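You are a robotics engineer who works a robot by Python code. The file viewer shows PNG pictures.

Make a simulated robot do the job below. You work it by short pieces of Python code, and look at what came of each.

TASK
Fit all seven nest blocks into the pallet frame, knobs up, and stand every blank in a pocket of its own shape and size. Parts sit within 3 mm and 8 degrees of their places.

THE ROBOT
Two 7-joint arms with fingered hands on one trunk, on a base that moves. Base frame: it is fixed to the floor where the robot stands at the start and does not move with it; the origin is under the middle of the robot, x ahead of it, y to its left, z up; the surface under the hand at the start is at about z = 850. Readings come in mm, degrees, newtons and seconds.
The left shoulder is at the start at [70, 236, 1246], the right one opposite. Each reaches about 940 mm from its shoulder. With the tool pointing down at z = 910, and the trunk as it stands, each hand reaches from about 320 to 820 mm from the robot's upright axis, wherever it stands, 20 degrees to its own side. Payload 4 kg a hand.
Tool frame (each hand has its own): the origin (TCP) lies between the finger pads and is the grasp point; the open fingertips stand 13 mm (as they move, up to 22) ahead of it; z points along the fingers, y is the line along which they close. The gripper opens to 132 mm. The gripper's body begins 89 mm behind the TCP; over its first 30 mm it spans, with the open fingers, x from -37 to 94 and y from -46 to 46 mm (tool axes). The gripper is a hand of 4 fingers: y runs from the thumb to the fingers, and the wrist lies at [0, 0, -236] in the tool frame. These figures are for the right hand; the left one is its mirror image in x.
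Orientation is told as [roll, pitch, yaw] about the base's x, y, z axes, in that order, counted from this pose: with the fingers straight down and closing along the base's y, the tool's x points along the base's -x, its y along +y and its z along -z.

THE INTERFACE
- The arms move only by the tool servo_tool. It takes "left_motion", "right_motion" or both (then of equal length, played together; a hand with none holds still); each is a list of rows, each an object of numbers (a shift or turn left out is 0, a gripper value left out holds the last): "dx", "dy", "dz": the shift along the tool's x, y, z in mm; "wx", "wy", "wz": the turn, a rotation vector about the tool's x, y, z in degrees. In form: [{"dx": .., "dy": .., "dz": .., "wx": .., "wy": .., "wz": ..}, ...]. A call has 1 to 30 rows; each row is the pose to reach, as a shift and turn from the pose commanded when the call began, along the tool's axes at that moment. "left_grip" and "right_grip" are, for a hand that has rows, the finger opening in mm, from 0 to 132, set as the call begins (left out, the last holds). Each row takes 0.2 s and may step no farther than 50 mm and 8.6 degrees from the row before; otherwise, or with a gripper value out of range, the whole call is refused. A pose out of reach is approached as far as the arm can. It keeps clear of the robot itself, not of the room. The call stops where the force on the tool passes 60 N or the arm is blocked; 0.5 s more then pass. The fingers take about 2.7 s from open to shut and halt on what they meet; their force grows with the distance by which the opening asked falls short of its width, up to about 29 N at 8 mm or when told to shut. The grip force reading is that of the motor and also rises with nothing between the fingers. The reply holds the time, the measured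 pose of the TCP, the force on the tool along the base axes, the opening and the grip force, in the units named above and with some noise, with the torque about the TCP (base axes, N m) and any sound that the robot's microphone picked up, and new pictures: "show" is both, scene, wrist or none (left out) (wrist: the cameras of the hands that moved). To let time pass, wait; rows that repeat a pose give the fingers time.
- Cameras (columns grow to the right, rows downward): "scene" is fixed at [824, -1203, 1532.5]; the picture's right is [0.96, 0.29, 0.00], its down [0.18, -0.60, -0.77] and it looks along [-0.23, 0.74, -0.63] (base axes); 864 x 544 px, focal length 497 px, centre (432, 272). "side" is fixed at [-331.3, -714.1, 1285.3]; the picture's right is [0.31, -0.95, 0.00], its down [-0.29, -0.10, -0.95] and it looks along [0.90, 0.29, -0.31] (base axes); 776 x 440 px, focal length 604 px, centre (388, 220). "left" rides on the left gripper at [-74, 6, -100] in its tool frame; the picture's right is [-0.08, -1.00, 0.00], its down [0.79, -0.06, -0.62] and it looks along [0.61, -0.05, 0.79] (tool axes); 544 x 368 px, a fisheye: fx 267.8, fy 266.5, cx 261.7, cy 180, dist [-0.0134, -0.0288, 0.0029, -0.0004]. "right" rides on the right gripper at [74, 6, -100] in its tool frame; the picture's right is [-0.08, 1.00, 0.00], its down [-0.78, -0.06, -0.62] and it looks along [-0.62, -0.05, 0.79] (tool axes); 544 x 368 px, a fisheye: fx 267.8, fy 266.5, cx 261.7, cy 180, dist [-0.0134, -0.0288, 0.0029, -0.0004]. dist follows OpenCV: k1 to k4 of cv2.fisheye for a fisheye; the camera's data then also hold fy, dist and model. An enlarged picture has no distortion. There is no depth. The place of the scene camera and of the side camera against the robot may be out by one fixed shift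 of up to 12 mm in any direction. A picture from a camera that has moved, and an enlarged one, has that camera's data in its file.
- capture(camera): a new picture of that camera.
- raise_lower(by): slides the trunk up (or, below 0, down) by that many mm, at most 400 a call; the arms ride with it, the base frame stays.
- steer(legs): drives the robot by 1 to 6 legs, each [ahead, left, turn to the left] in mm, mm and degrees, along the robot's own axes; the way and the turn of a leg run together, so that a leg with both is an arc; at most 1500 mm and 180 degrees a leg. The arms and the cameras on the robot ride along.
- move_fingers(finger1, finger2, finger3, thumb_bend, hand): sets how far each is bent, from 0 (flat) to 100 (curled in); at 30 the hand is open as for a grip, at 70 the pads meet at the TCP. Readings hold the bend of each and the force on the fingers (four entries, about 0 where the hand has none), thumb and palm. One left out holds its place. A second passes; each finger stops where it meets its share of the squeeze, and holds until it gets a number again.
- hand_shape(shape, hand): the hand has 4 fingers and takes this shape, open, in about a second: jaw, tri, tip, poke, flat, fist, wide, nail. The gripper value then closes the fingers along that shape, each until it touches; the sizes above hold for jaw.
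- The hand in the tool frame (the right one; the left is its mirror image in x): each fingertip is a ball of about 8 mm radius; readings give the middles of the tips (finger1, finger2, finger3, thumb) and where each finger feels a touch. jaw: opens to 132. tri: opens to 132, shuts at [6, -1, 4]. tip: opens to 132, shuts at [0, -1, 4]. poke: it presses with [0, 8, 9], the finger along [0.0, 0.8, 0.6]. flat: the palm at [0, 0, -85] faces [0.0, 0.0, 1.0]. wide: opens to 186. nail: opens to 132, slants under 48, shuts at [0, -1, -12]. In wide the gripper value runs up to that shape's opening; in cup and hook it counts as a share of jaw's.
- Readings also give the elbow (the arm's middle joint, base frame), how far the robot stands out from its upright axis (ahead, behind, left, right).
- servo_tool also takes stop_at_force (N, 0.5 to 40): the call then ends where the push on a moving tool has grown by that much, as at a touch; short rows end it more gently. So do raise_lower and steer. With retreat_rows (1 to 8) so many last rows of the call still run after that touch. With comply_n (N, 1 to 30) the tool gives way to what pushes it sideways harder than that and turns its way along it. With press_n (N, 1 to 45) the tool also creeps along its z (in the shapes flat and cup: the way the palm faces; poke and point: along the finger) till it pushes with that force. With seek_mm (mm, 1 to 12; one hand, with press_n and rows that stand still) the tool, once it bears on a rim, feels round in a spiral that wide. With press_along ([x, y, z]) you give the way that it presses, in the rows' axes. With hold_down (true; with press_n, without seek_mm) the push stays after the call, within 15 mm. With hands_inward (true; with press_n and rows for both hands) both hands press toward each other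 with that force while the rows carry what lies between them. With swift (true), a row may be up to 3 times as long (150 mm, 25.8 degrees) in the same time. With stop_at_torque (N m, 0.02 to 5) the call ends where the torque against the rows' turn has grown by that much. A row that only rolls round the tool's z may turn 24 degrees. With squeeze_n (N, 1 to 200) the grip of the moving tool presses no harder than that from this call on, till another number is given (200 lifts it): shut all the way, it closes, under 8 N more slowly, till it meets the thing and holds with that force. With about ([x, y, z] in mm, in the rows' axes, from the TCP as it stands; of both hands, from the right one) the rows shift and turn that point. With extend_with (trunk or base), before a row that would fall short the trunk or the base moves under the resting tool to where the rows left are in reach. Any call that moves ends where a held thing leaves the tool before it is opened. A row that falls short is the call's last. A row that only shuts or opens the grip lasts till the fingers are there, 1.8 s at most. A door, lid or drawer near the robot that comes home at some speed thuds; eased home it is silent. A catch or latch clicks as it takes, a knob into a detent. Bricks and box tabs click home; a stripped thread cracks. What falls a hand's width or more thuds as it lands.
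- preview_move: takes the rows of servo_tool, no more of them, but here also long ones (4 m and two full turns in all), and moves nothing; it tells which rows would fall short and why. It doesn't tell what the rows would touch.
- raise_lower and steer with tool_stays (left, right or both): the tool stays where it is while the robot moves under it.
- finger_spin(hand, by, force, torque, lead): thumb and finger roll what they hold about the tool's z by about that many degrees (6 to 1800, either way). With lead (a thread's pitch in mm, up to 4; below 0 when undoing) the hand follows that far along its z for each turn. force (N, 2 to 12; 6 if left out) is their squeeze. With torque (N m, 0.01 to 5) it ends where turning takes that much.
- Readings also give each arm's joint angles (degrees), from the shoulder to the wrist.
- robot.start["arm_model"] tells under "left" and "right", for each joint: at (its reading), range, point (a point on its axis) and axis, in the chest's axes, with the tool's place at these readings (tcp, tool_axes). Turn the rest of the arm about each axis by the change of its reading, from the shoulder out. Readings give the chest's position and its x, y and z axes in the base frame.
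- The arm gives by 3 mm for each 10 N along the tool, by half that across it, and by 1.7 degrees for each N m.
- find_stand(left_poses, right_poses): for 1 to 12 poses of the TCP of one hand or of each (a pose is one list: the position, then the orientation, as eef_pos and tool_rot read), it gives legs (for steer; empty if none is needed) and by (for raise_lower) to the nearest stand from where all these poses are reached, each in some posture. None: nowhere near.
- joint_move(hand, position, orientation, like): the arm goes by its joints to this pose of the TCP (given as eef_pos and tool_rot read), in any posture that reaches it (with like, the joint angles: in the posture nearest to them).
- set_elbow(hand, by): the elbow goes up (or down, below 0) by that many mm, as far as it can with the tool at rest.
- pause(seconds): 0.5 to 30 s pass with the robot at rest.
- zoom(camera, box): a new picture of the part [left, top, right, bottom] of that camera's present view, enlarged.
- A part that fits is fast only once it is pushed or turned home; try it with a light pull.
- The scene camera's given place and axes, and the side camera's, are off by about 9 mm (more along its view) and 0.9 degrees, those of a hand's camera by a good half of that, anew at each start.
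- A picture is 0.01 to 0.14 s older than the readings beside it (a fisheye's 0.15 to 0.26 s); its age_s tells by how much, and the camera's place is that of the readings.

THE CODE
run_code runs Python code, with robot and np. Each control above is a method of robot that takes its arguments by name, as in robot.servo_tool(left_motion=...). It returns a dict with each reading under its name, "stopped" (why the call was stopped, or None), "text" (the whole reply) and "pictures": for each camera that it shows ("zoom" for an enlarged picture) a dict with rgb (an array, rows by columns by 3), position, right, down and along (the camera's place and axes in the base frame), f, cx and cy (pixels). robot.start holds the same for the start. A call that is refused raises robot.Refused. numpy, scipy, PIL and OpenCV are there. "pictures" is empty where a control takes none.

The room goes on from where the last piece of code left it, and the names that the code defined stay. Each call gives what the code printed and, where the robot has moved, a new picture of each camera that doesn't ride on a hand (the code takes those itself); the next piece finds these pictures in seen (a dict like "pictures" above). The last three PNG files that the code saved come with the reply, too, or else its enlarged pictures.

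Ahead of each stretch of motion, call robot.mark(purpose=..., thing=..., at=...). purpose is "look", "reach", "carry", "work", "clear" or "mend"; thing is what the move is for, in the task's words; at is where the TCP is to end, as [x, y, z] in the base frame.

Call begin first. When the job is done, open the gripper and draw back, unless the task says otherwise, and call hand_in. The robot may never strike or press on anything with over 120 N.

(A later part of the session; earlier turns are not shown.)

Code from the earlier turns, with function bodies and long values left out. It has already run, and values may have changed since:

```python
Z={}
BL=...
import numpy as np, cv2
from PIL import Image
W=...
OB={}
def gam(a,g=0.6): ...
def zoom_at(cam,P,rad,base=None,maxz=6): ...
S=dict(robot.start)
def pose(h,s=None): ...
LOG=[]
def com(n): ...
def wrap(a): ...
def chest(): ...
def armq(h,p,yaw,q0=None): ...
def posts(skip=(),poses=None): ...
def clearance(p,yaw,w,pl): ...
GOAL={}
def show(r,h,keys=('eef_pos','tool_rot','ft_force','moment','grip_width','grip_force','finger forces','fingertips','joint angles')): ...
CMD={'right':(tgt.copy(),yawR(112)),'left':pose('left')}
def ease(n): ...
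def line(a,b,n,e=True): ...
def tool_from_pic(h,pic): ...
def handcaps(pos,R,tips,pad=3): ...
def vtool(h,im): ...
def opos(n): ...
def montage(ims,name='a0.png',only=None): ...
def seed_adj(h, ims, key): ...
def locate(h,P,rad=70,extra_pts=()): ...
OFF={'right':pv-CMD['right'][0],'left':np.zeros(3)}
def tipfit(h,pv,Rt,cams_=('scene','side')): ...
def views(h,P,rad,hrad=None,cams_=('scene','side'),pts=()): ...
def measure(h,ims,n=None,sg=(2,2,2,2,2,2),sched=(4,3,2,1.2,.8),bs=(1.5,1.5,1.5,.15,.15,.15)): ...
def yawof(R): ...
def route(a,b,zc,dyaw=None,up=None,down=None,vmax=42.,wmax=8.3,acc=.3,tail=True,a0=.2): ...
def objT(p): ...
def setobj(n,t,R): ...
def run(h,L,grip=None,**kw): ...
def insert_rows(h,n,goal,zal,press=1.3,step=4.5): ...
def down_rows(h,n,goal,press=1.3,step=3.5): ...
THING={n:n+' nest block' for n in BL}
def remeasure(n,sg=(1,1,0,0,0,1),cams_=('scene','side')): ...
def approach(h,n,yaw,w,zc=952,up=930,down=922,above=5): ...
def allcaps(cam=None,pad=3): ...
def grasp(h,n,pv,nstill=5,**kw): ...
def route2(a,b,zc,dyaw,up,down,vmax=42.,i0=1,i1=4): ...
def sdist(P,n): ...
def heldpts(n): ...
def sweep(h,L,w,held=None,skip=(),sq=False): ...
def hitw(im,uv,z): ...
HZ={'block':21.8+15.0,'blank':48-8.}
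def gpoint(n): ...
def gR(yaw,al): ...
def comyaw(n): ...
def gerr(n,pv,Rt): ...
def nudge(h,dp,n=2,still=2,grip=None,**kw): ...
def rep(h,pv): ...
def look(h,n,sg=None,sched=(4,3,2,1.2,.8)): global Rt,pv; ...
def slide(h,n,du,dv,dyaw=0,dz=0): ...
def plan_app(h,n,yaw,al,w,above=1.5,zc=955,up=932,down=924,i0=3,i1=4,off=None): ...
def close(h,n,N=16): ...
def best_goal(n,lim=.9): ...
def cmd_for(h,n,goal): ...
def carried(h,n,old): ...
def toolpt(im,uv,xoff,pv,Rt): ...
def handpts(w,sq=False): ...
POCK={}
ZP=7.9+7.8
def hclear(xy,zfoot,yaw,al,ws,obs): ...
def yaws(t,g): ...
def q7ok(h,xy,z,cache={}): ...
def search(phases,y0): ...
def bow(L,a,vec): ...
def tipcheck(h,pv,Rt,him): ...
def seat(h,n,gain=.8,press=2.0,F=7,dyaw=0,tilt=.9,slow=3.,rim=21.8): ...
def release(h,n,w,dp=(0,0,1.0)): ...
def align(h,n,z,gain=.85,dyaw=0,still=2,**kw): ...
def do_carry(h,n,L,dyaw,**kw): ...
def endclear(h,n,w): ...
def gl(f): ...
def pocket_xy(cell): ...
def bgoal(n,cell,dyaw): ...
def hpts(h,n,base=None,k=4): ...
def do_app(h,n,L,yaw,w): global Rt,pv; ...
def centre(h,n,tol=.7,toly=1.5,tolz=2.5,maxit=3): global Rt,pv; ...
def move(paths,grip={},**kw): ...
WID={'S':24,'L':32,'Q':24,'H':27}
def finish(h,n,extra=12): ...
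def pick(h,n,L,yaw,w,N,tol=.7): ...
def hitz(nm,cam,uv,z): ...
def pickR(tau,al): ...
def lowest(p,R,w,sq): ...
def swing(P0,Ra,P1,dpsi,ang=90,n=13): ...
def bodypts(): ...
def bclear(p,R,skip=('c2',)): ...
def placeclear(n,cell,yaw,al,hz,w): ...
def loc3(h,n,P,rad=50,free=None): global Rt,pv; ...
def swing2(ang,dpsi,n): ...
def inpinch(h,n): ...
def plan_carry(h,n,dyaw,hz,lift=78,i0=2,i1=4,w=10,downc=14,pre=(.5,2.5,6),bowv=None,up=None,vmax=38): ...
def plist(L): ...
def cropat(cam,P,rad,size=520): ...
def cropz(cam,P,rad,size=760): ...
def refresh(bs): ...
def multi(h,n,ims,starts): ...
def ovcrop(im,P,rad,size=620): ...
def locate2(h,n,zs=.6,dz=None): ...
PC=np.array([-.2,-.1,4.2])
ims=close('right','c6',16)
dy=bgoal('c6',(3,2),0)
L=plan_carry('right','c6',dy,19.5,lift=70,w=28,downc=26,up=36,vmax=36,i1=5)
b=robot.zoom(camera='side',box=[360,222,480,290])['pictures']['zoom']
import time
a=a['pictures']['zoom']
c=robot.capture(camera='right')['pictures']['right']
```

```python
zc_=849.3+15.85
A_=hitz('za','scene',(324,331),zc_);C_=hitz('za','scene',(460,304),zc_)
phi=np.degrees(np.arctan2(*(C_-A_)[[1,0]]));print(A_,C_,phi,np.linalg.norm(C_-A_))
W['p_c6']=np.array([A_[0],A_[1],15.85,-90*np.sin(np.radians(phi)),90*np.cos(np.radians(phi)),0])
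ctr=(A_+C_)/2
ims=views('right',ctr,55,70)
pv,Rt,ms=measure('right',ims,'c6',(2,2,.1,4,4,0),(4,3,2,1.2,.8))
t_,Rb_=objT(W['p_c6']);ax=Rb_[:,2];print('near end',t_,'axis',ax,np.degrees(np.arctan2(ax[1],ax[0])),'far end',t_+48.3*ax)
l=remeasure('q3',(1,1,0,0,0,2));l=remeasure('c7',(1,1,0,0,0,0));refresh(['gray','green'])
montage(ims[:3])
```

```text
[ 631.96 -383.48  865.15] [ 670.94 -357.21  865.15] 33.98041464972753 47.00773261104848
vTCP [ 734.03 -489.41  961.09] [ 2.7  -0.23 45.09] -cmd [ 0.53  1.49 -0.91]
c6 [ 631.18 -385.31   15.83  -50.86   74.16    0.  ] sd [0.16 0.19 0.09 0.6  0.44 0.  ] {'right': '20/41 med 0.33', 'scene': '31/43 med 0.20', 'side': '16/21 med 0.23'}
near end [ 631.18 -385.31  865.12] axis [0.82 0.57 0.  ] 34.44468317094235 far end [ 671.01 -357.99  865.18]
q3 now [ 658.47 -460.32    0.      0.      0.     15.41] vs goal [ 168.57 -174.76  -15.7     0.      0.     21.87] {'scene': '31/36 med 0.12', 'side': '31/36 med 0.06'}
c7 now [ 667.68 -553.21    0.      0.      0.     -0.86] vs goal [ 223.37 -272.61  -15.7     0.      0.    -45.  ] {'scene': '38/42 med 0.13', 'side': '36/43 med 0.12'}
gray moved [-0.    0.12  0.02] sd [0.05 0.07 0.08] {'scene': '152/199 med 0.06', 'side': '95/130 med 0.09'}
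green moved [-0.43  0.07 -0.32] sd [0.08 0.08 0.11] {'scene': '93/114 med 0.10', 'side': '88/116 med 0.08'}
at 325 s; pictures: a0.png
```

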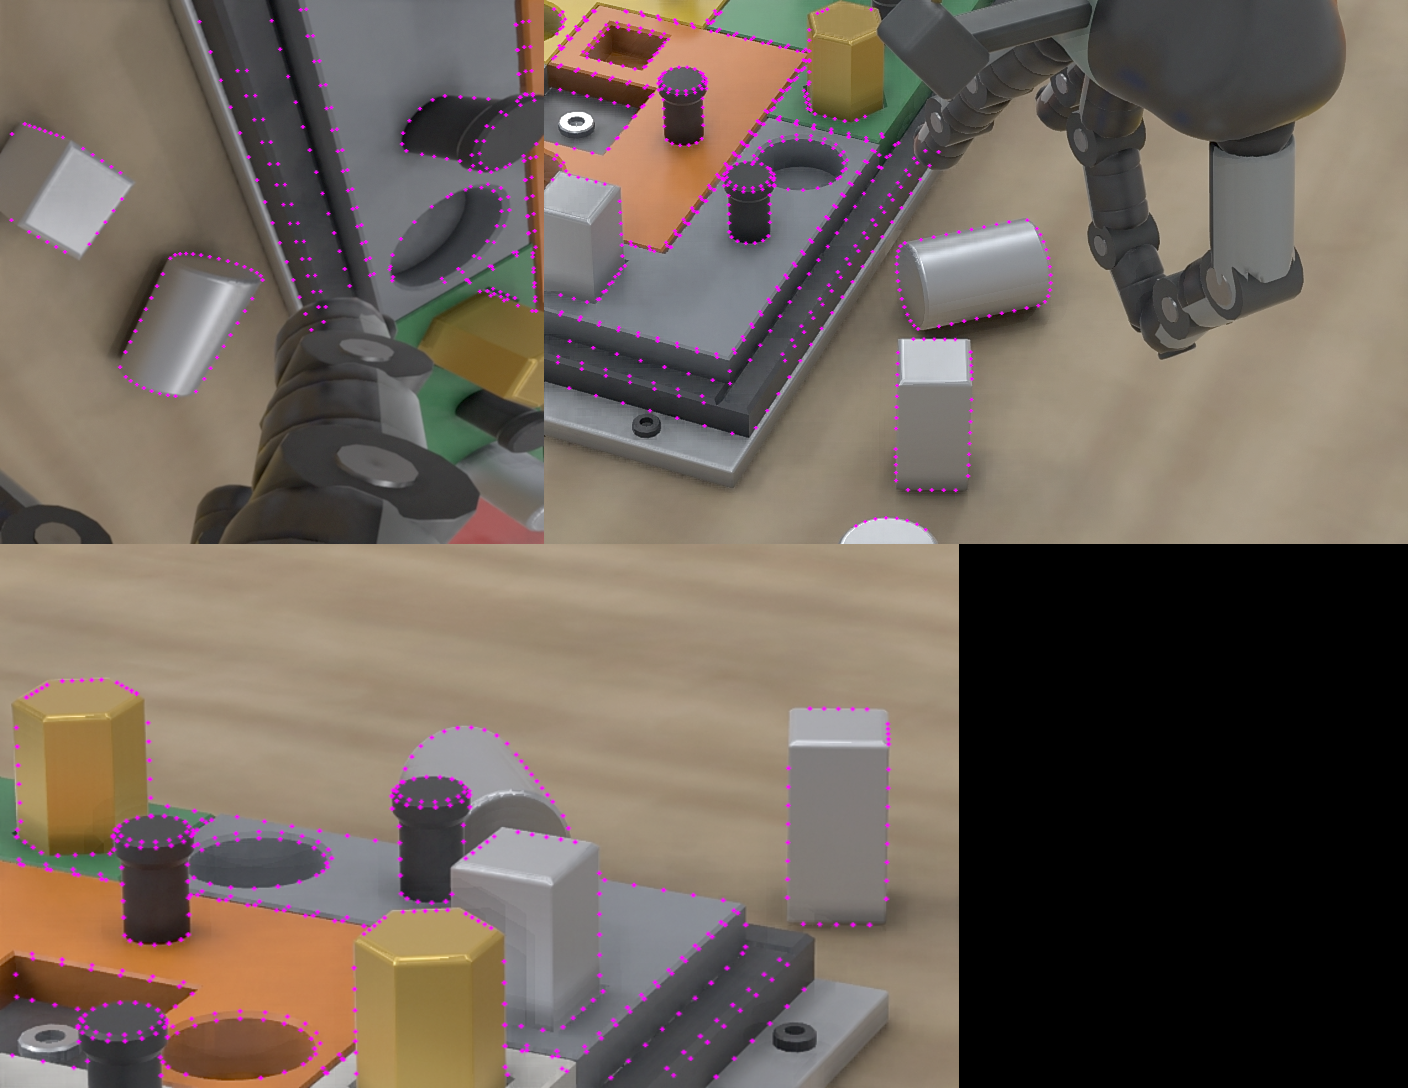

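```python
names=[k for k,v in globals().items() if callable(v) and getattr(v,'__module__',None) in ('__main__',None,'builtins') and not k.startswith('_')]
print({k:v for k,v in S.items() if k.startswith('right') or k in('time',)})
print(W['p_c6'],W['d_c6'],OB['c6'],WID,HZ,OFF,PC)
for n in ['c5','c7','q3','c2']:print(n,W['p_'+n],W['d_'+n],OB[n]['t'],THING[n])
P=np.array([651,-372,865.])
ims=[dict(cam=c,pic=zoom_at(c,P,130),objs=list(OB.values()),caps=allcaps(c)) for c in('scene','side')]
Image.fromarray(np.hstack([np.array(Image.fromarray(gam(i['pic']['rgb'])).resize((860,540))) for i in ims])).save('a0.png')
Image.fromarray(robot.capture(camera='scene')['pictures']['scene']['rgb']).save('a1.png')
Image.fromarray(robot.capture(camera='right')['pictures']['right']['rgb']).save('a2.png')
```

```text
{'right_eef_pos': [733.5, -490.9, 962.0], 'right_tool_rot': [2.9, -0.2, 45.1], 'right_ft_force': [-0.5, -0.4, -0.5], 'right_moment': [0.0, 0.01, 0.0], 'right_grip_width': 8.8, 'right_grip_force': 0.0, 'right_shape': 'tip', 'right_bend': [2.0, 69.0, 2.0, 66.0], 'right_finger forces': [0.1, 0.1, 0.0, 0.0, 0.1, 0.0], 'right_fingertips': [[22.6, 102.2, -11.1], [0.7, 10.5, 4.9], [-23.1, 102.5, -12.0], [0.2, -14.6, 2.3]], 'right_joint angles': [92.5, 37.5, -117.5, 93.2, -63.2, 3.3, 10.2], 'right_elbow': [564.9, -687.9, 1400.2], "right joints allow a turn about the tool's z of": [170.0, -190.0], 'right_touch': [None, [0.1, 15.3, 4.0], None, [-0.8, -17.1, 3.1]], 'right_mean force': [-0.11, 0.14, 0.1]}
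[ 631.18 -385.31   15.83  -50.86   74.16    0.  ] [31.7 48.3] {'name': 'c6', 'kind': 'blank', 't': 'L', 'pose': 'p_c6', 'pair': array([-1, -1, -1, -1, -1, -1, -1, -1, -1, -1, -1, -1, -1, -1, -1, -1, -1, -1, -1, -1, -1, -1, -1, -1, -1, -1, -1, -1, -1, -1, -1, -1, -1, -1, -1,
       -1, -1, -1, -1, -1, -1, -1, -1, -1, -1, -1, -1, -1, -1, -1, -1, -1, -1, -1, -1, -1, -1, -1, -1, -1, -1, -1, -1, -1, -1, -1, -1, -1, -1, -1,
       -1, -1])} {'S': 24, 'L': 32, 'Q': 24, 'H': 27} {'block': 36.8, 'blank': 36.5} {'right': array([ 0.5 ,  1.42, -2.43]), 'left': array([ 1.43,  0.74, -0.52])} [-0.2 -0.1  4.2]
c5 [ 498.54 -637.64    0.      0.      0.      0.9 ] [31.78 48.2 ] L large round blank
c7 [ 667.68 -553.21    0.      0.      0.     -0.86] [31.62 48.27] L large round blank
q3 [ 658.47 -460.32    0.      0.      0.     15.41] [24.02 48.1 ] Q square blank
c2 [ 592.37 -204.34   15.7     0.      0.     -0.  ] [23.75 48.33] S small round blank
at 325 s; pictures: a0.png, a1.png, a2.png
```

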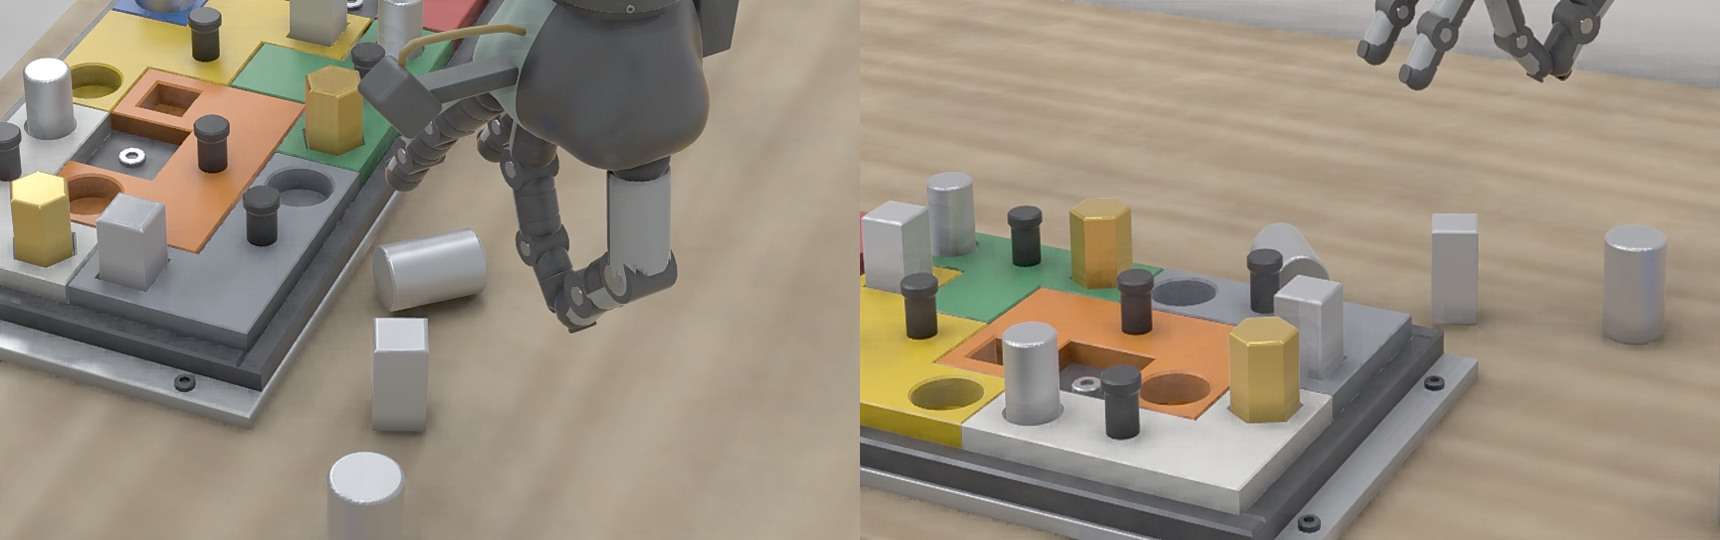

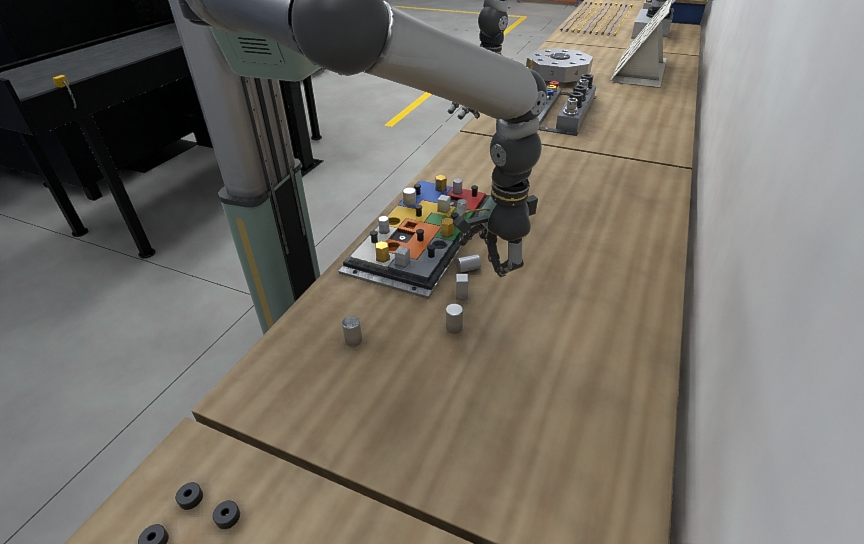

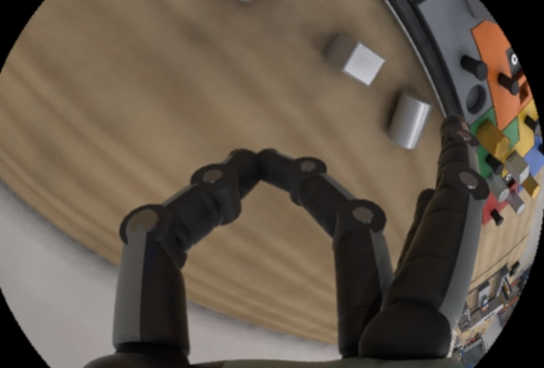

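```python
for i,l in enumerate(LOG):
    t=l.get('t')
    if t is None or t<175: continue
    o=[]
    for h in('left','right'):
        ff=l.get(h+'_finger forces')
        if ff and max(ff)>2:
            o.append('%s w%.1f gf%.1f ff%s F%s z%.0f touch %s'%(h[0],l[h+'_grip_width'],l[h+'_grip_force'],[ff[1],ff[4]],l[h+'_ft_force'],l[h+'_eef_pos'][2],[x for x in l[h+'_touch'] if x]))
    if o or l['stopped']:print(i,t,l['stopped'],*o)
```

```text
80 182.3 None l w27.5 gf14.9 ff[13.3, 13.2] F[-0.9, 0.1, 0.0] z894 touch [[0.2, 15.4, 4.8], [0.2, -16.0, 2.8]]
81 187.5 None l w27.6 gf15.1 ff[12.9, 12.9] F[-0.1, -0.9, -3.0] z931 touch [[-0.8, 15.6, 4.6], [0.3, -15.5, 3.4]]
82 190.3 stopped in row 11 (left hand): the force on the tool changed by as much as was asked; the commanded pose now lies on the row's line, as far along as the tool got l w27.6 gf15.1 ff[13.3, 14.6] F[0.3, 1.1, -0.2] z911 touch [[-0.6, 15.5, 4.4], [0.2, -16.5, 2.9]]
86 197.3 None l w20.0 gf13.1 ff[11.2, 11.1] F[0.2, -0.6, 0.3] z893 touch [[-0.3, 10.6, 4.8], [0.7, -13.7, 3.3]]
87 200.9 None l w19.6 gf12.5 ff[11.0, 11.0] F[-0.4, -0.2, -1.8] z927 touch [[-0.2, 10.4, 4.9], [-0.6, -13.6, 3.2]]
88 203.3 None l w19.6 gf13.5 ff[12.1, 11.2] F[0.0, -1.4, 0.1] z909 touch [[0.4, 9.8, 5.5], [-0.1, -13.4, 2.8]]
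92 213.1 None l w20.8 gf13.0 ff[11.3, 11.3] F[0.6, 0.1, -0.3] z896 touch [[-0.6, 9.9, 3.7], [1.3, -13.0, 2.5]]
93 215.6 stopped in row 11 (left hand): the held thing left the tool; the commanded pose is now the measured one
95 220.0 None l w40.2 gf0.0 ff[0.0, 3.8] F[-1.0, -0.6, 3.3] z866 touch [[-5.9, -32.4, 13.7]]
97 221.6 None l w20.0 gf5.6 ff[5.7, 6.9] F[0.5, 0.5, 0.0] z866 touch [[-0.3, 11.0, 5.0], [-0.8, -13.2, 5.8]]
98 225.3 None l w18.4 gf12.6 ff[11.0, 11.0] F[-0.2, 0.4, -1.3] z900 touch [[-0.4, 11.3, 5.4], [0.1, -11.6, 3.1]]
99 226.8 None l w18.4 gf12.8 ff[11.0, 11.1] F[-0.2, 0.5, -0.1] z890 touch [[-0.7, 12.1, 5.0], [-0.1, -11.6, 3.5]]
101 232.5 None l w19.8 gf13.1 ff[9.1, 9.3] F[0.2, 0.3, 0.7] z890 touch [[0.6, 12.2, 4.7], [-0.5, -11.8, 3.8]]
103 235.9 None l w19.8 gf12.5 ff[11.3, 11.1] F[0.3, -0.1, 0.3] z888 touch [[0.2, 12.0, 4.1], [-0.1, -11.6, 3.6]]
104 240.3 None l w19.9 gf12.9 ff[12.2, 12.1] F[-0.6, 0.2, -1.6] z922 touch [[0.6, 11.4, 4.4], [-0.8, -12.6, 3.0]]
105 242.7 None l w20.0 gf12.8 ff[12.6, 12.7] F[0.4, 0.0, 0.5] z905 touch [[0.2, 12.6, 3.7], [-1.3, -11.8, 3.6]]
108 249.1 None l w20.3 gf16.8 ff[15.5, 15.5] F[0.3, -0.6, -0.6] z891 touch [[0.1, 12.0, 3.0], [0.2, -11.4, 3.1]]
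109 253.2 None l w20.3 gf17.2 ff[15.1, 15.0] F[-1.2, 0.2, -0.8] z926 touch [[0.2, 12.2, 3.8], [-0.4, -11.9, 3.4]]
110 255.6 None l w19.7 gf16.4 ff[15.3, 15.2] F[0.3, 0.2, 1.3] z907 touch [[0.2, 13.0, 4.7], [-1.4, -10.3, 3.5]]
113 262.9 None r w23.4 gf18.0 ff[13.1, 12.5] F[-0.4, 0.2, 0.4] z891 touch [[0.0, 11.5, 4.6], [0.1, -14.6, 2.7]]
114 268.0 None r w23.1 gf17.9 ff[15.9, 15.9] F[0.4, -0.7, -2.4] z926 touch [[-0.1, 12.4, 4.5], [0.5, -14.5, 2.8]]
115 270.4 None r w23.2 gf17.7 ff[16.3, 16.9] F[-0.1, -0.3, -0.3] z909 touch [[-0.1, 11.7, 4.5], [-0.3, -14.8, 3.3]]
119 277.3 None r w23.3 gf18.0 ff[15.4, 15.4] F[0.2, -0.1, 1.2] z891 touch [[0.2, 12.7, 4.2], [0.4, -13.9, 2.5]]
120 281.2 None r w23.2 gf18.4 ff[15.5, 15.4] F[0.9, 0.2, -2.4] z927 touch [[-0.6, 13.6, 4.0], [-0.7, -13.4, 3.0]]
121 284.1 None r w23.3 gf18.5 ff[16.3, 16.5] F[-0.1, 0.0, 1.2] z906 touch [[0.0, 12.9, 3.8], [0.3, -13.9, 2.9]]
124 290.6 None r w19.0 gf17.8 ff[10.4, 10.4] F[-0.1, 0.1, -0.3] z890 touch [[-0.3, 10.9, 5.2], [0.0, -13.0, 4.6]]
125 294.5 None r w19.4 gf16.8 ff[16.0, 16.1] F[-0.4, -0.2, -0.6] z924 touch [[0.1, 12.0, 5.0], [0.4, -11.3, 3.5]]
126 296.9 None r w19.3 gf17.4 ff[16.5, 16.3] F[-1.5, -0.4, 2.0] z908 touch [[0.3, 12.4, 5.0], [-0.1, -11.5, 2.8]]
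129 305.0 None r w22.2 gf19.7 ff[18.4, 18.6] F[-0.3, -0.7, 0.5] z889 touch [[-0.6, 13.6, 6.1], [0.4, -13.8, 2.5]]
130 311.9 None r w22.3 gf20.1 ff[18.1, 18.1] F[0.2, 0.0, -2.0] z925 touch [[-0.5, 13.0, 4.9], [0.4, -14.4, 3.0]]
131 314.5 None r w22.6 gf20.1 ff[19.8, 18.2] F[1.0, 0.7, 0.4] z905 touch [[0.1, 13.0, 4.9], [0.2, -14.1, 2.7]]
134 321.6 None r w29.5 gf15.9 ff[9.1, 9.0] F[-1.3, 0.6, -0.5] z892 touch [[0.1, 15.3, 4.0], [-0.8, -17.1, 3.1]]
135 324.1 stopped in row 10 (right hand): the held thing left the tool; the commanded pose is now the measured one
at 325 s; pictures: none, as the robot has not moved
```

```python
print(BL,POCK)
for n in('q3','c5','c7'):remeasure(n,(1,1,0,0,0,1 if n=='q3' else 0))
print('q3',[(y,placeclear('q3',(1,3),y,3,36,(20,35))) for y in(83.5,-96.5,173.5)])
keep=W['p_q3'].copy();xy,by=pocket_xy((1,3));W['p_q3']=np.r_[xy,ZP,0,0,by]
print('(1,1)',[(y,placeclear('c7',(1,1),y,3,36,(28,42))) for y in range(100,150,5)])
print('(0,3)',[(y,placeclear('c5',(0,3),y,3,36,(28,42))) for y in range(115,165,5)])
print('(3,2)',[(y,placeclear('c6',(3,2),y,3,36,(28,42))) for y in range(200,240,5)])
W['p_q3']=keep
OFF['right']=np.array([.5,1.0,-1.0])
h='right';n='q3';yaw=W['p_q3'][5]+90
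L=plan_app(h,n,yaw,3,39,zc=955,up=940,down=922,i0=0,i1=4,off=np.array([.5,1.,-1.]));plist(L)
```

```text
{'gray': {'cells': [(-1, 0), (0, 0), (1, 0), (-1, 1)], 'pk': {(1, 0): 'L', (-1, 1): 'Q'}, 'pose': [529.5, 12.5, -9.3]}, 'red': {'cells': [(0, 0), (1, 0), (0, 1)], 'pk': {(1, 0): 'S'}, 'pose': [702, 4.5, 54.3]}, 'green': {'cells': [(0, -1), (0, 0), (0, 1), (1, 0)], 'pk': {(0, 1): 'H', (0, -1): 'S'}, 'pose': [847, 128, -0.5]}, 'orange': {'cells': [(-1, 0), (0, 0), (1, 0), (-1, -1), (1, -1)], 'pk': {(-1, -1): 'Q', (1, -1): 'L'}, 'pose': [875, -88, -18.5]}, 'yellow': {'cells': [(1, 1), (1, 0), (0, 0), (0, -1), (-1, -1)], 'pk': {(1, 1): 'L', (-1, -1): 'Q'}, 'pose': [806.6, -386, -11.5]}, 'blue': {'cells': [(0, 1), (0, 0), (0, -1), (1, 1), (1, 0)], 'pk': {(0, -1): 'L', (1, 1): 'H'}, 'pose': [574.8, -670, -8]}, 'white': {'cells': [(0, 1), (0, 0), (0, -1), (-1, 1)], 'pk': {(0, -1): 'S', (-1, 1): 'H'}, 'pose': [777.5, -728, -12.7]}} {(0, 2): ('S', 'white', (0, -1)), (1, 0): ('H', 'white', (-1, 1)), (0, 3): ('L', 'yellow', (1, 1)), (2, 5): ('Q', 'yellow', (-1, -1)), (0, 5): ('L', 'blue', (0, -1)), (1, 7): ('H', 'blue', (1, 1)), (1, 3): ('Q', 'orange', (-1, -1)), (1, 1): ('L', 'orange', (1, -1)), (3, 2): ('L', 'gray', (1, 0)), (2, 0): ('Q', 'gray', (-1, 1)), (3, 3): ('H', 'green', (0, 1)), (3, 5): ('S', 'green', (0, -1)), (2, 7): ('S', 'red', (1, 0))}
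q3 now [ 658.45 -460.3     0.      0.      0.     15.49] vs goal [ 168.55 -174.73  -15.7     0.      0.     21.95] {'scene': '32/36 med 0.11', 'side': '31/36 med 0.08'}
c5 now [ 498.53 -637.51    0.      0.      0.      0.9 ] vs goal [  18.98 -260.53  -15.7     0.      0.    -45.  ] {'scene': '35/40 med 0.22', 'side': '36/43 med 0.09'}
c7 now [ 667.67 -553.21    0.      0.      0.     -0.86] vs goal [ 223.36 -272.61  -15.7     0.      0.    -45.  ] {'scene': '37/42 med 0.11', 'side': '34/43 med 0.13'}
q3 [(83.5, (9.8, 'orange')), (-96.5, (1.3, 'h3')), (173.5, (-3.3, 'yellow'))]
(1,1) [(100, (0.8, 'white')), (105, (3.1, 'white')), (110, (5.7, 'white')), (115, (8.4, 'white')), (120, (9.5, 'orange')), (125, (9.0, 'h1')), (130, (6.9, 'h1')), (135, (4.7, 'h1')), (140, (2.1, 'h1')), (145, (-0.7, 'h1'))]
(0,3) [(115, (-4.4, 'q3')), (120, (-3.0, 'q3')), (125, (-1.3, 'q3')), (130, (0.7, 'q3')), (135, (2.7, 'q3')), (140, (3.8, 'c3')), (145, (0.6, 'c3')), (150, (-2.5, 'c3')), (155, (-5.9, 'white')), (160, (-8.0, 'c3'))]
(3,2) [(200, (-3.4, 'h3')), (205, (-0.3, 'h3')), (210, (2.4, 'h3')), (215, (5.0, 'h3')), (220, (7.2, 'h3')), (225, (9.2, 'h3')), (230, (8.3, 'orange')), (235, (5.4, 'orange'))]
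rows 13 turn 60 [(7.8, 'q3', 'hand', 8), (16.8, 'q2', 'hand', 9), (24.2, 'gray', 'hand', 11), (28.0, 'frame', 'hand', 11)] every row is in reach
(727,-488,960|49) (713,-483,957|56) (698,-477,955|64) (683,-471,955|72) (669,-466,951|79) (660,-462,938|87) (658,-461,922|94) (658,-461,909|102) (658,-461,900|105) (658,-461,895|105) (658,-461,893|105) (658,-461,892|105) (658,-461,892|105)
at 325 s; pictures: scene, side, 1527_zoom.png, 1529_zoom.png, 1531_zoom.png
```

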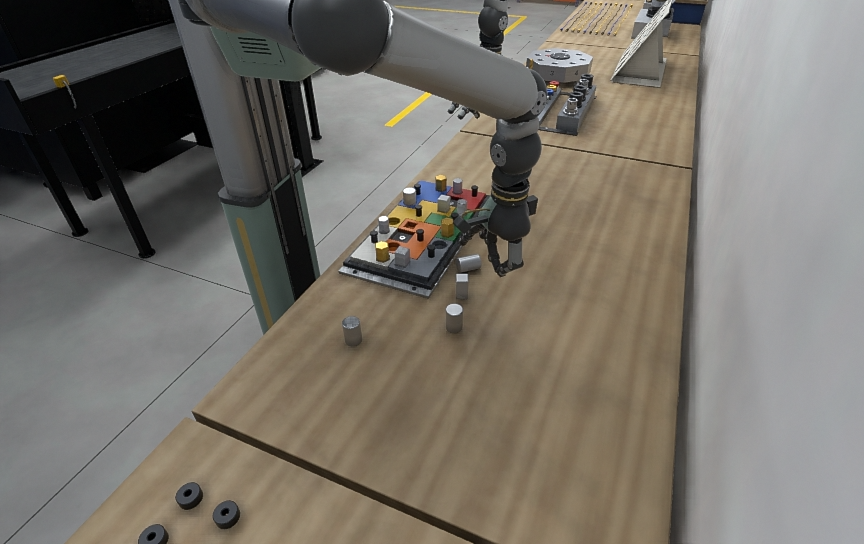

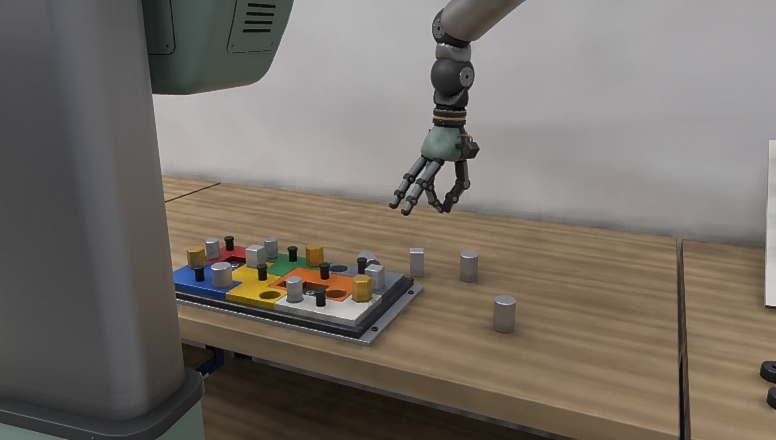

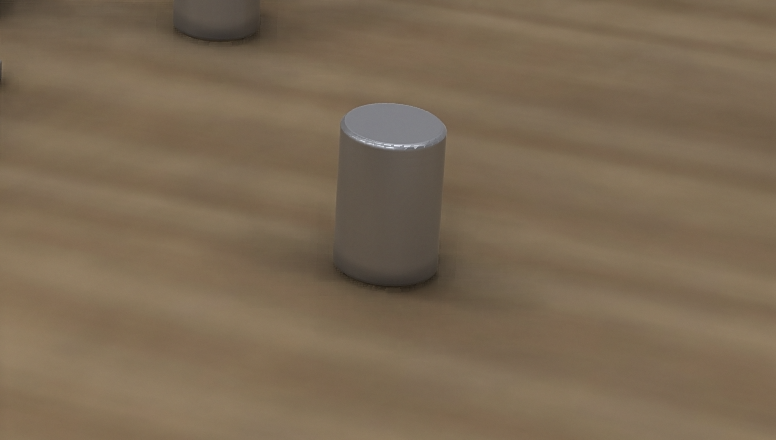

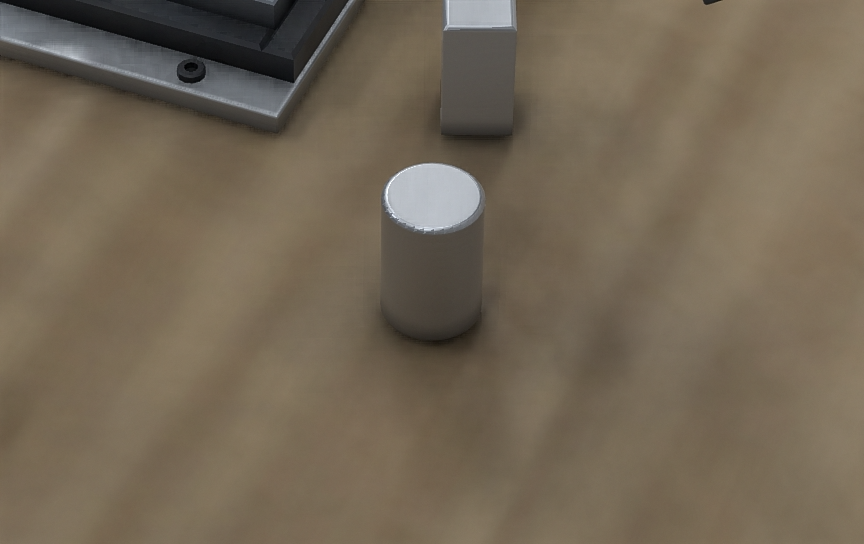

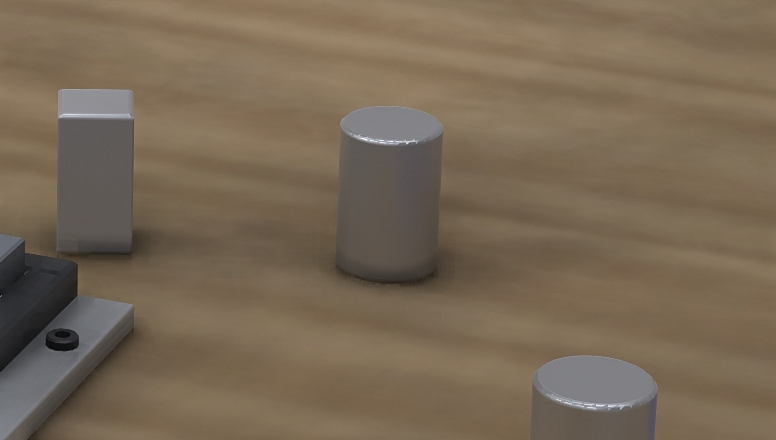

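```python
ok=pick(h,n,L,yaw,39,18);print(ok)
if ok:inpinch(h,n)
```

```text
t 328.3 stopped: None | eef_pos [658.0, -461.6, 889.7] | ft_force [0.4, 0.8, 0.0] | grip_width 38.8 | joint angles [87.9, 32.9, -124.8, 101.2, -57.0, -6.1, -39.2]
   ["right joints allow a turn about the tool's z of: [220.0, -140.0]"]
vTCP [ 659.51 -460.4   890.29] [  3.1    0.08 105.11] -cmd [ 1.39  1.07 -2.21] -reading [1.51 1.2  0.59] sd [0.07 0.11 0.13] ['c6', 'q2', 'orange', 'white'] {'right': '1004/1668 med 0.18'}
in pinch [-0.17  0.85  0.34]
t 330.0 stopped: None | ft_force [-0.7, -0.5, 0.2] | grip_width 20.4 | grip_force 17.7 | finger forces [0.0, 16.1, 0.0, 0.0, 16.2, 0.0] | fingertips [[23.5, 93.9, -5.4], [0.0, 18.0, 4.6], [-23.2, 95.1, -6.1], [-0.3, -17.3, 3.3]]
   ['right_touch: [-, [0.4, 13.7, 3.7], -, [-0.2, -9.6, 3.0]]', "right joints allow a turn about the tool's z of: [220.0, -140.0]"]
vTCP [ 658.48 -460.36  889.43] [  3.08   0.13 105.56] -cmd [ 0.36  1.1  -3.06]
q3 [ 657.07 -460.81    0.86    0.16   -0.66   15.79] sd [0.15 0.15 0.16 0.4  0.29 0.54] {'right': '27/29 med 0.05', 'scene': '25/26 med 0.05', 'side': '14/16 med 0.05'}
in pinch [ 0.24  1.86 -1.32] reading-cmd [-0.12 -0.34 -2.9 ]
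err (frame axes) [ 185.91 -155.22  -14.84    0.16   -0.66   22.26]
True
pinch at 35.06 above the foot; lateral 0.23 along the pinch -1.77 tilt [ 0.16 -0.66]
at 330 s; pictures: scene, side, a0.png
```

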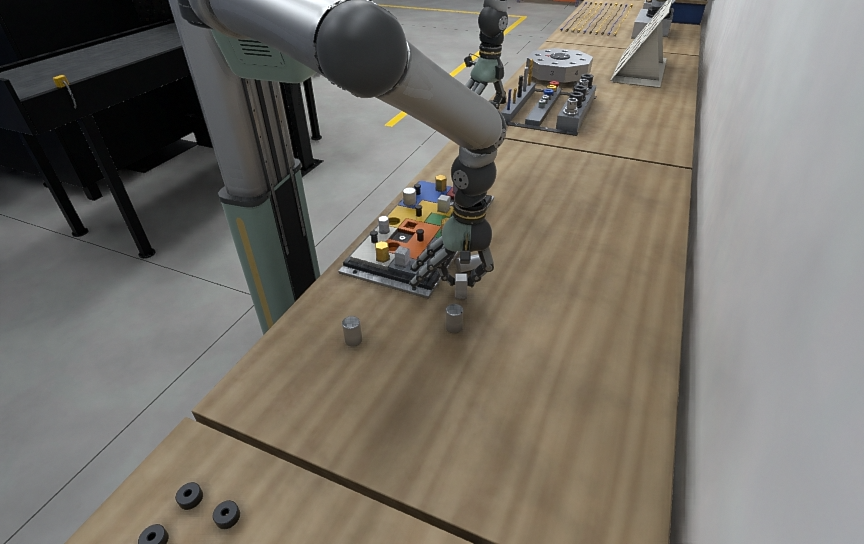

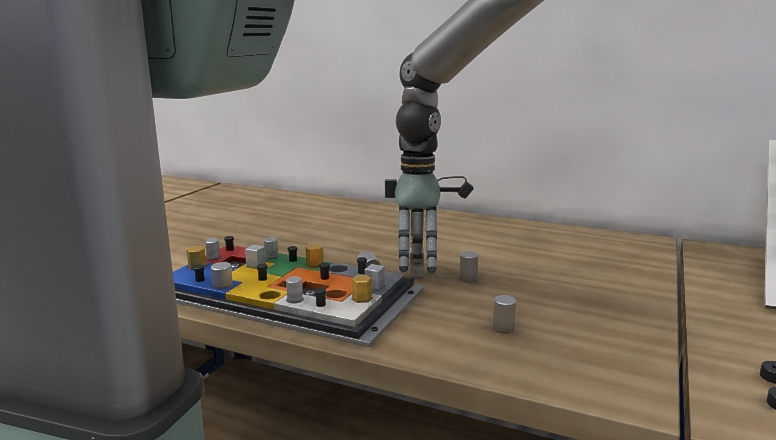

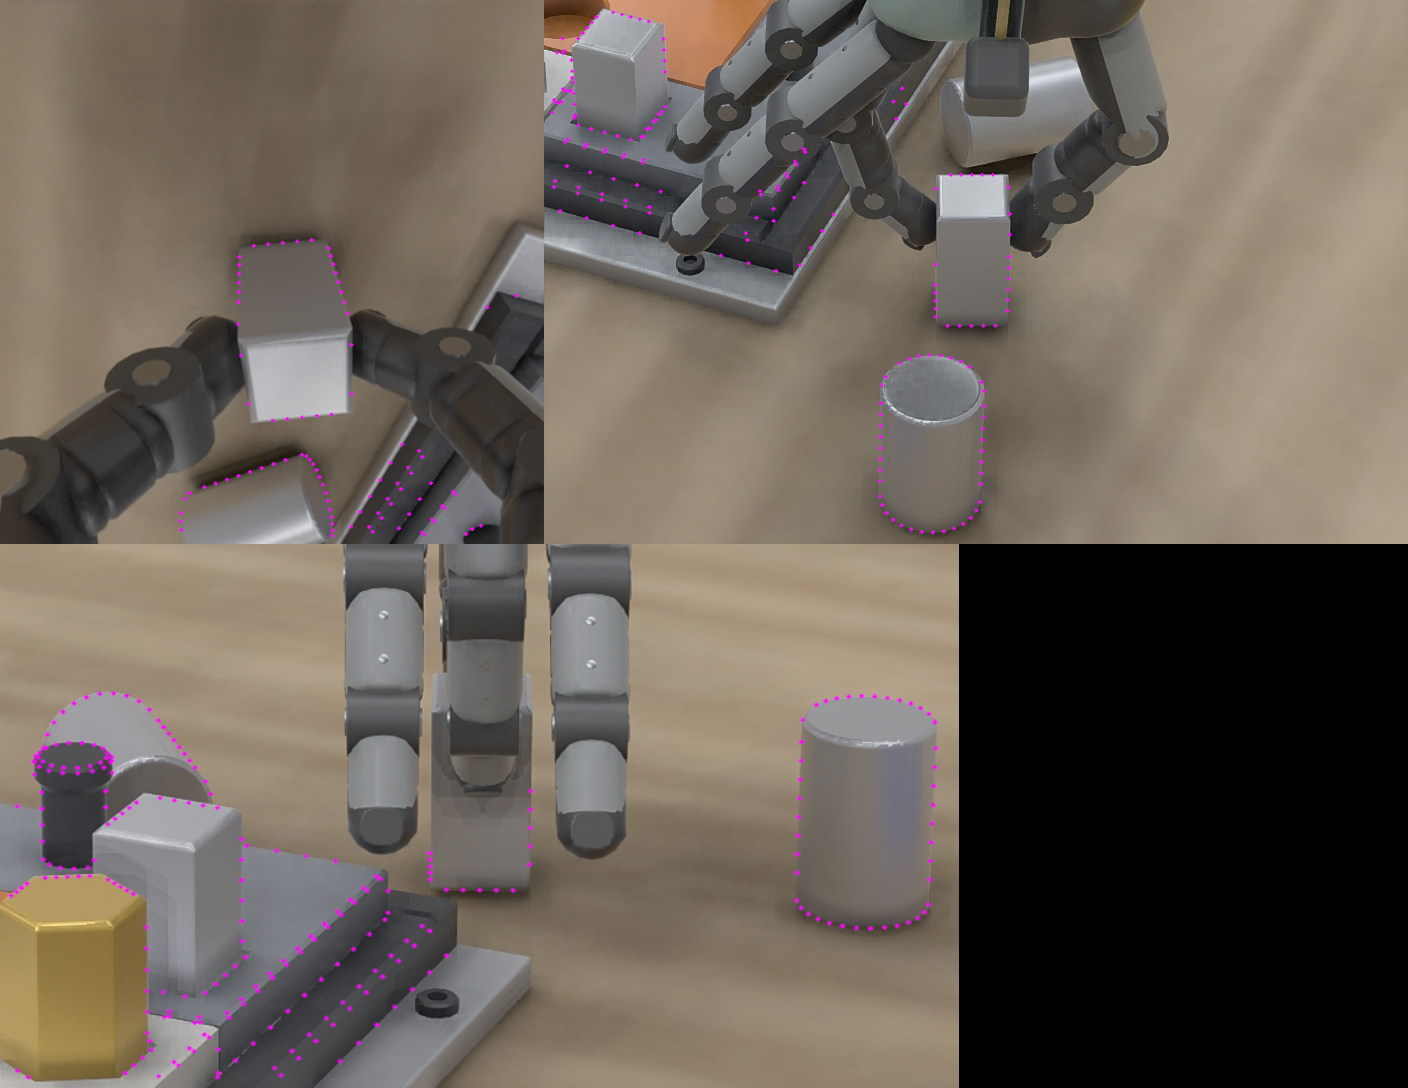

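```python
W['p_'+n][2:5]=0
refresh(['orange'])
d=bgoal(n,(1,3),-22);print(d,GOAL[n])
L=plan_carry(h,n,d,19,lift=68,w=20,downc=16,up=36,vmax=34);plist(L);endclear(h,n,(20,35))
```

```text
orange moved [0.02 0.   0.  ] sd [0.07 0.07 0.09] {'scene': '149/160 med 0.07', 'side': '129/159 med 0.06'}
-22.26059443853007 [ 489.95 -285.56   15.7     0.      0.     -6.47]
rows 18 turn -22 [(5.0, 'orange', 'held', 16), (5.1, 'gray', 'hand', 0), (12.5, 'yellow', 'held', 16), (14.7, 'frame', 'hand', 0)] every row is in reach
(658,-461,893|105) (658,-461,895|105) (658,-461,898|105) (658,-461,906|105) (658,-461,925|103) (650,-453,952|101) (629,-431,960|98) (606,-407,960|96) (584,-384,960|93) (561,-360,960|91) (539,-337,960|88) (517,-313,960|86) (498,-294,955|84) (491,-287,942|83) (491,-287,932|83) (491,-287,928|83) (491,-287,927|83) (491,-287,927|83)
clearance at the end [[(10.1, 'orange'), (11.4, 'yellow')], [(9.7, 'orange'), (11.2, 'yellow')]]
at 330 s; pictures: scene, side, 1553_zoom.png, 1555_zoom.png
```

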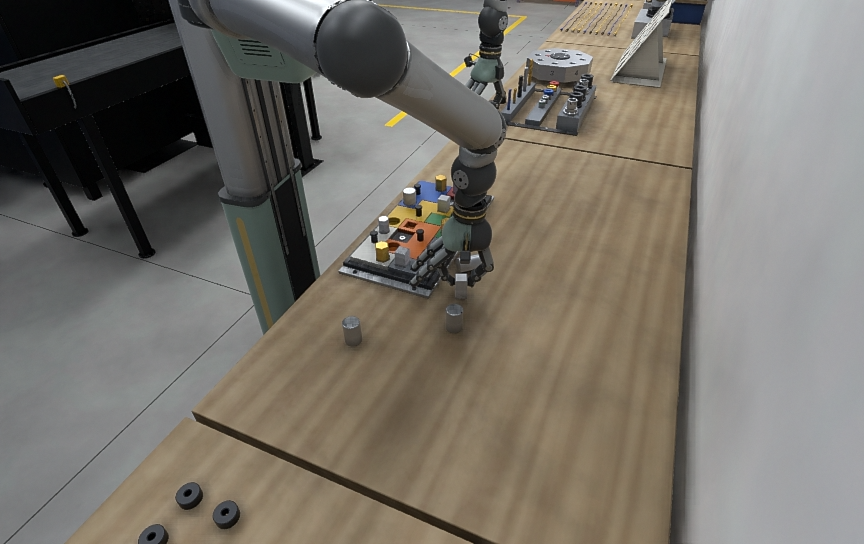

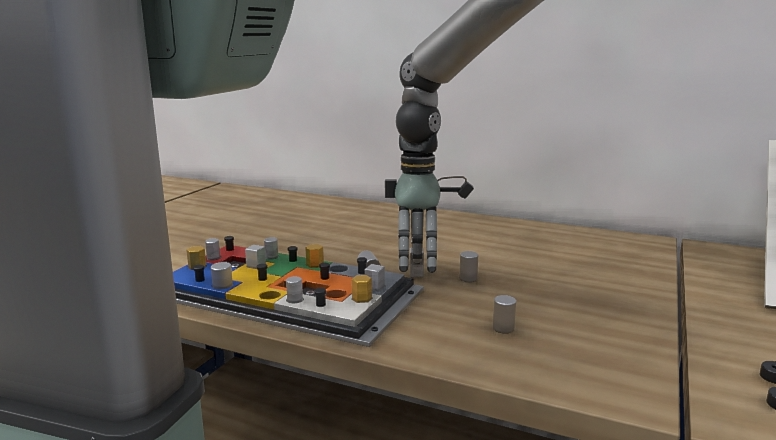

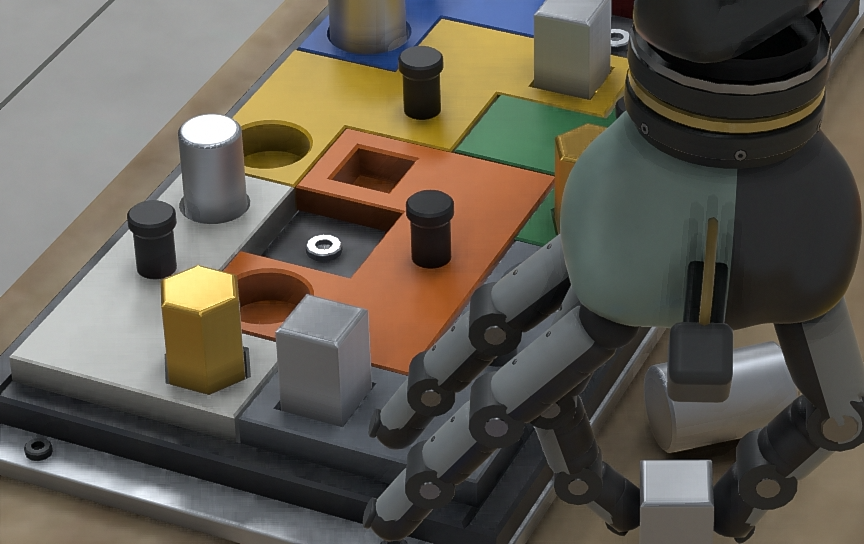

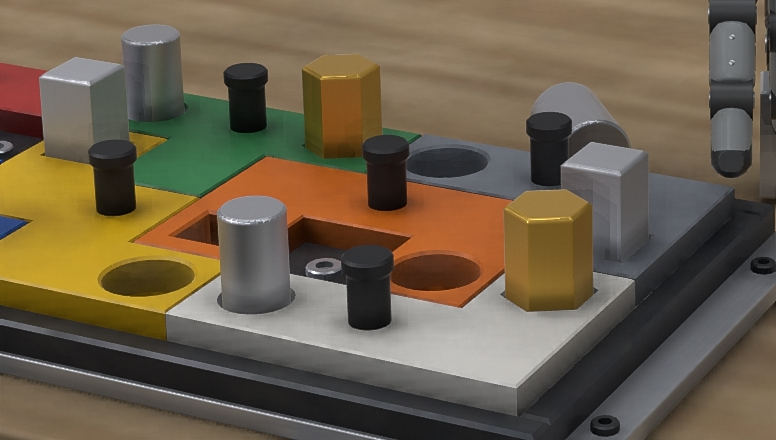

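```python
ims=do_carry(h,n,L,d);montage(ims[:3]);inpinch(h,n)
```

```text
t 333.8 stopped: None | eef_pos [490.9, -286.3, 925.2] | tool_rot [2.9, 0.1, 83.2] | ft_force [-0.5, -0.3, -0.8] | grip_width 20.4 | finger forces [0.0, 16.0, 0.1, 0.0, 16.0, 0.0] | joint angles [82.0, 9.5, -116.1, 120.3, -68.5, -17.9, 25.3]
   ['right_touch: [-, [-0.5, 14.3, 3.9], -, [-0.4, -10.2, 3.4]]', "right joints allow a turn about the tool's z of: [150.0, -210.0]"]
vTCP [ 491.56 -285.94  925.69] [ 2.7   0.06 83.05] -cmd [ 0.5   0.83 -1.51]
q3 [ 490.23 -285.69   36.77   -0.45   -0.85   -6.55] sd [0.19 0.18 0.11 0.39 0.35 0.64] {'right': '29/30 med 0.09', 'scene': '26/29 med 0.07', 'side': '17/18 med 0.13'}
in pinch [-0.1   1.88 -0.99] reading-cmd [-0.17  0.47 -2.  ]
err (frame axes) [ 0.29 -0.1  21.07 -0.45 -0.85 -0.08]
pinch at 35.39 above the foot; lateral -0.1 along the pinch -1.81 tilt [-0.45 -0.85]
at 334 s; pictures: scene, side, a0.png
```

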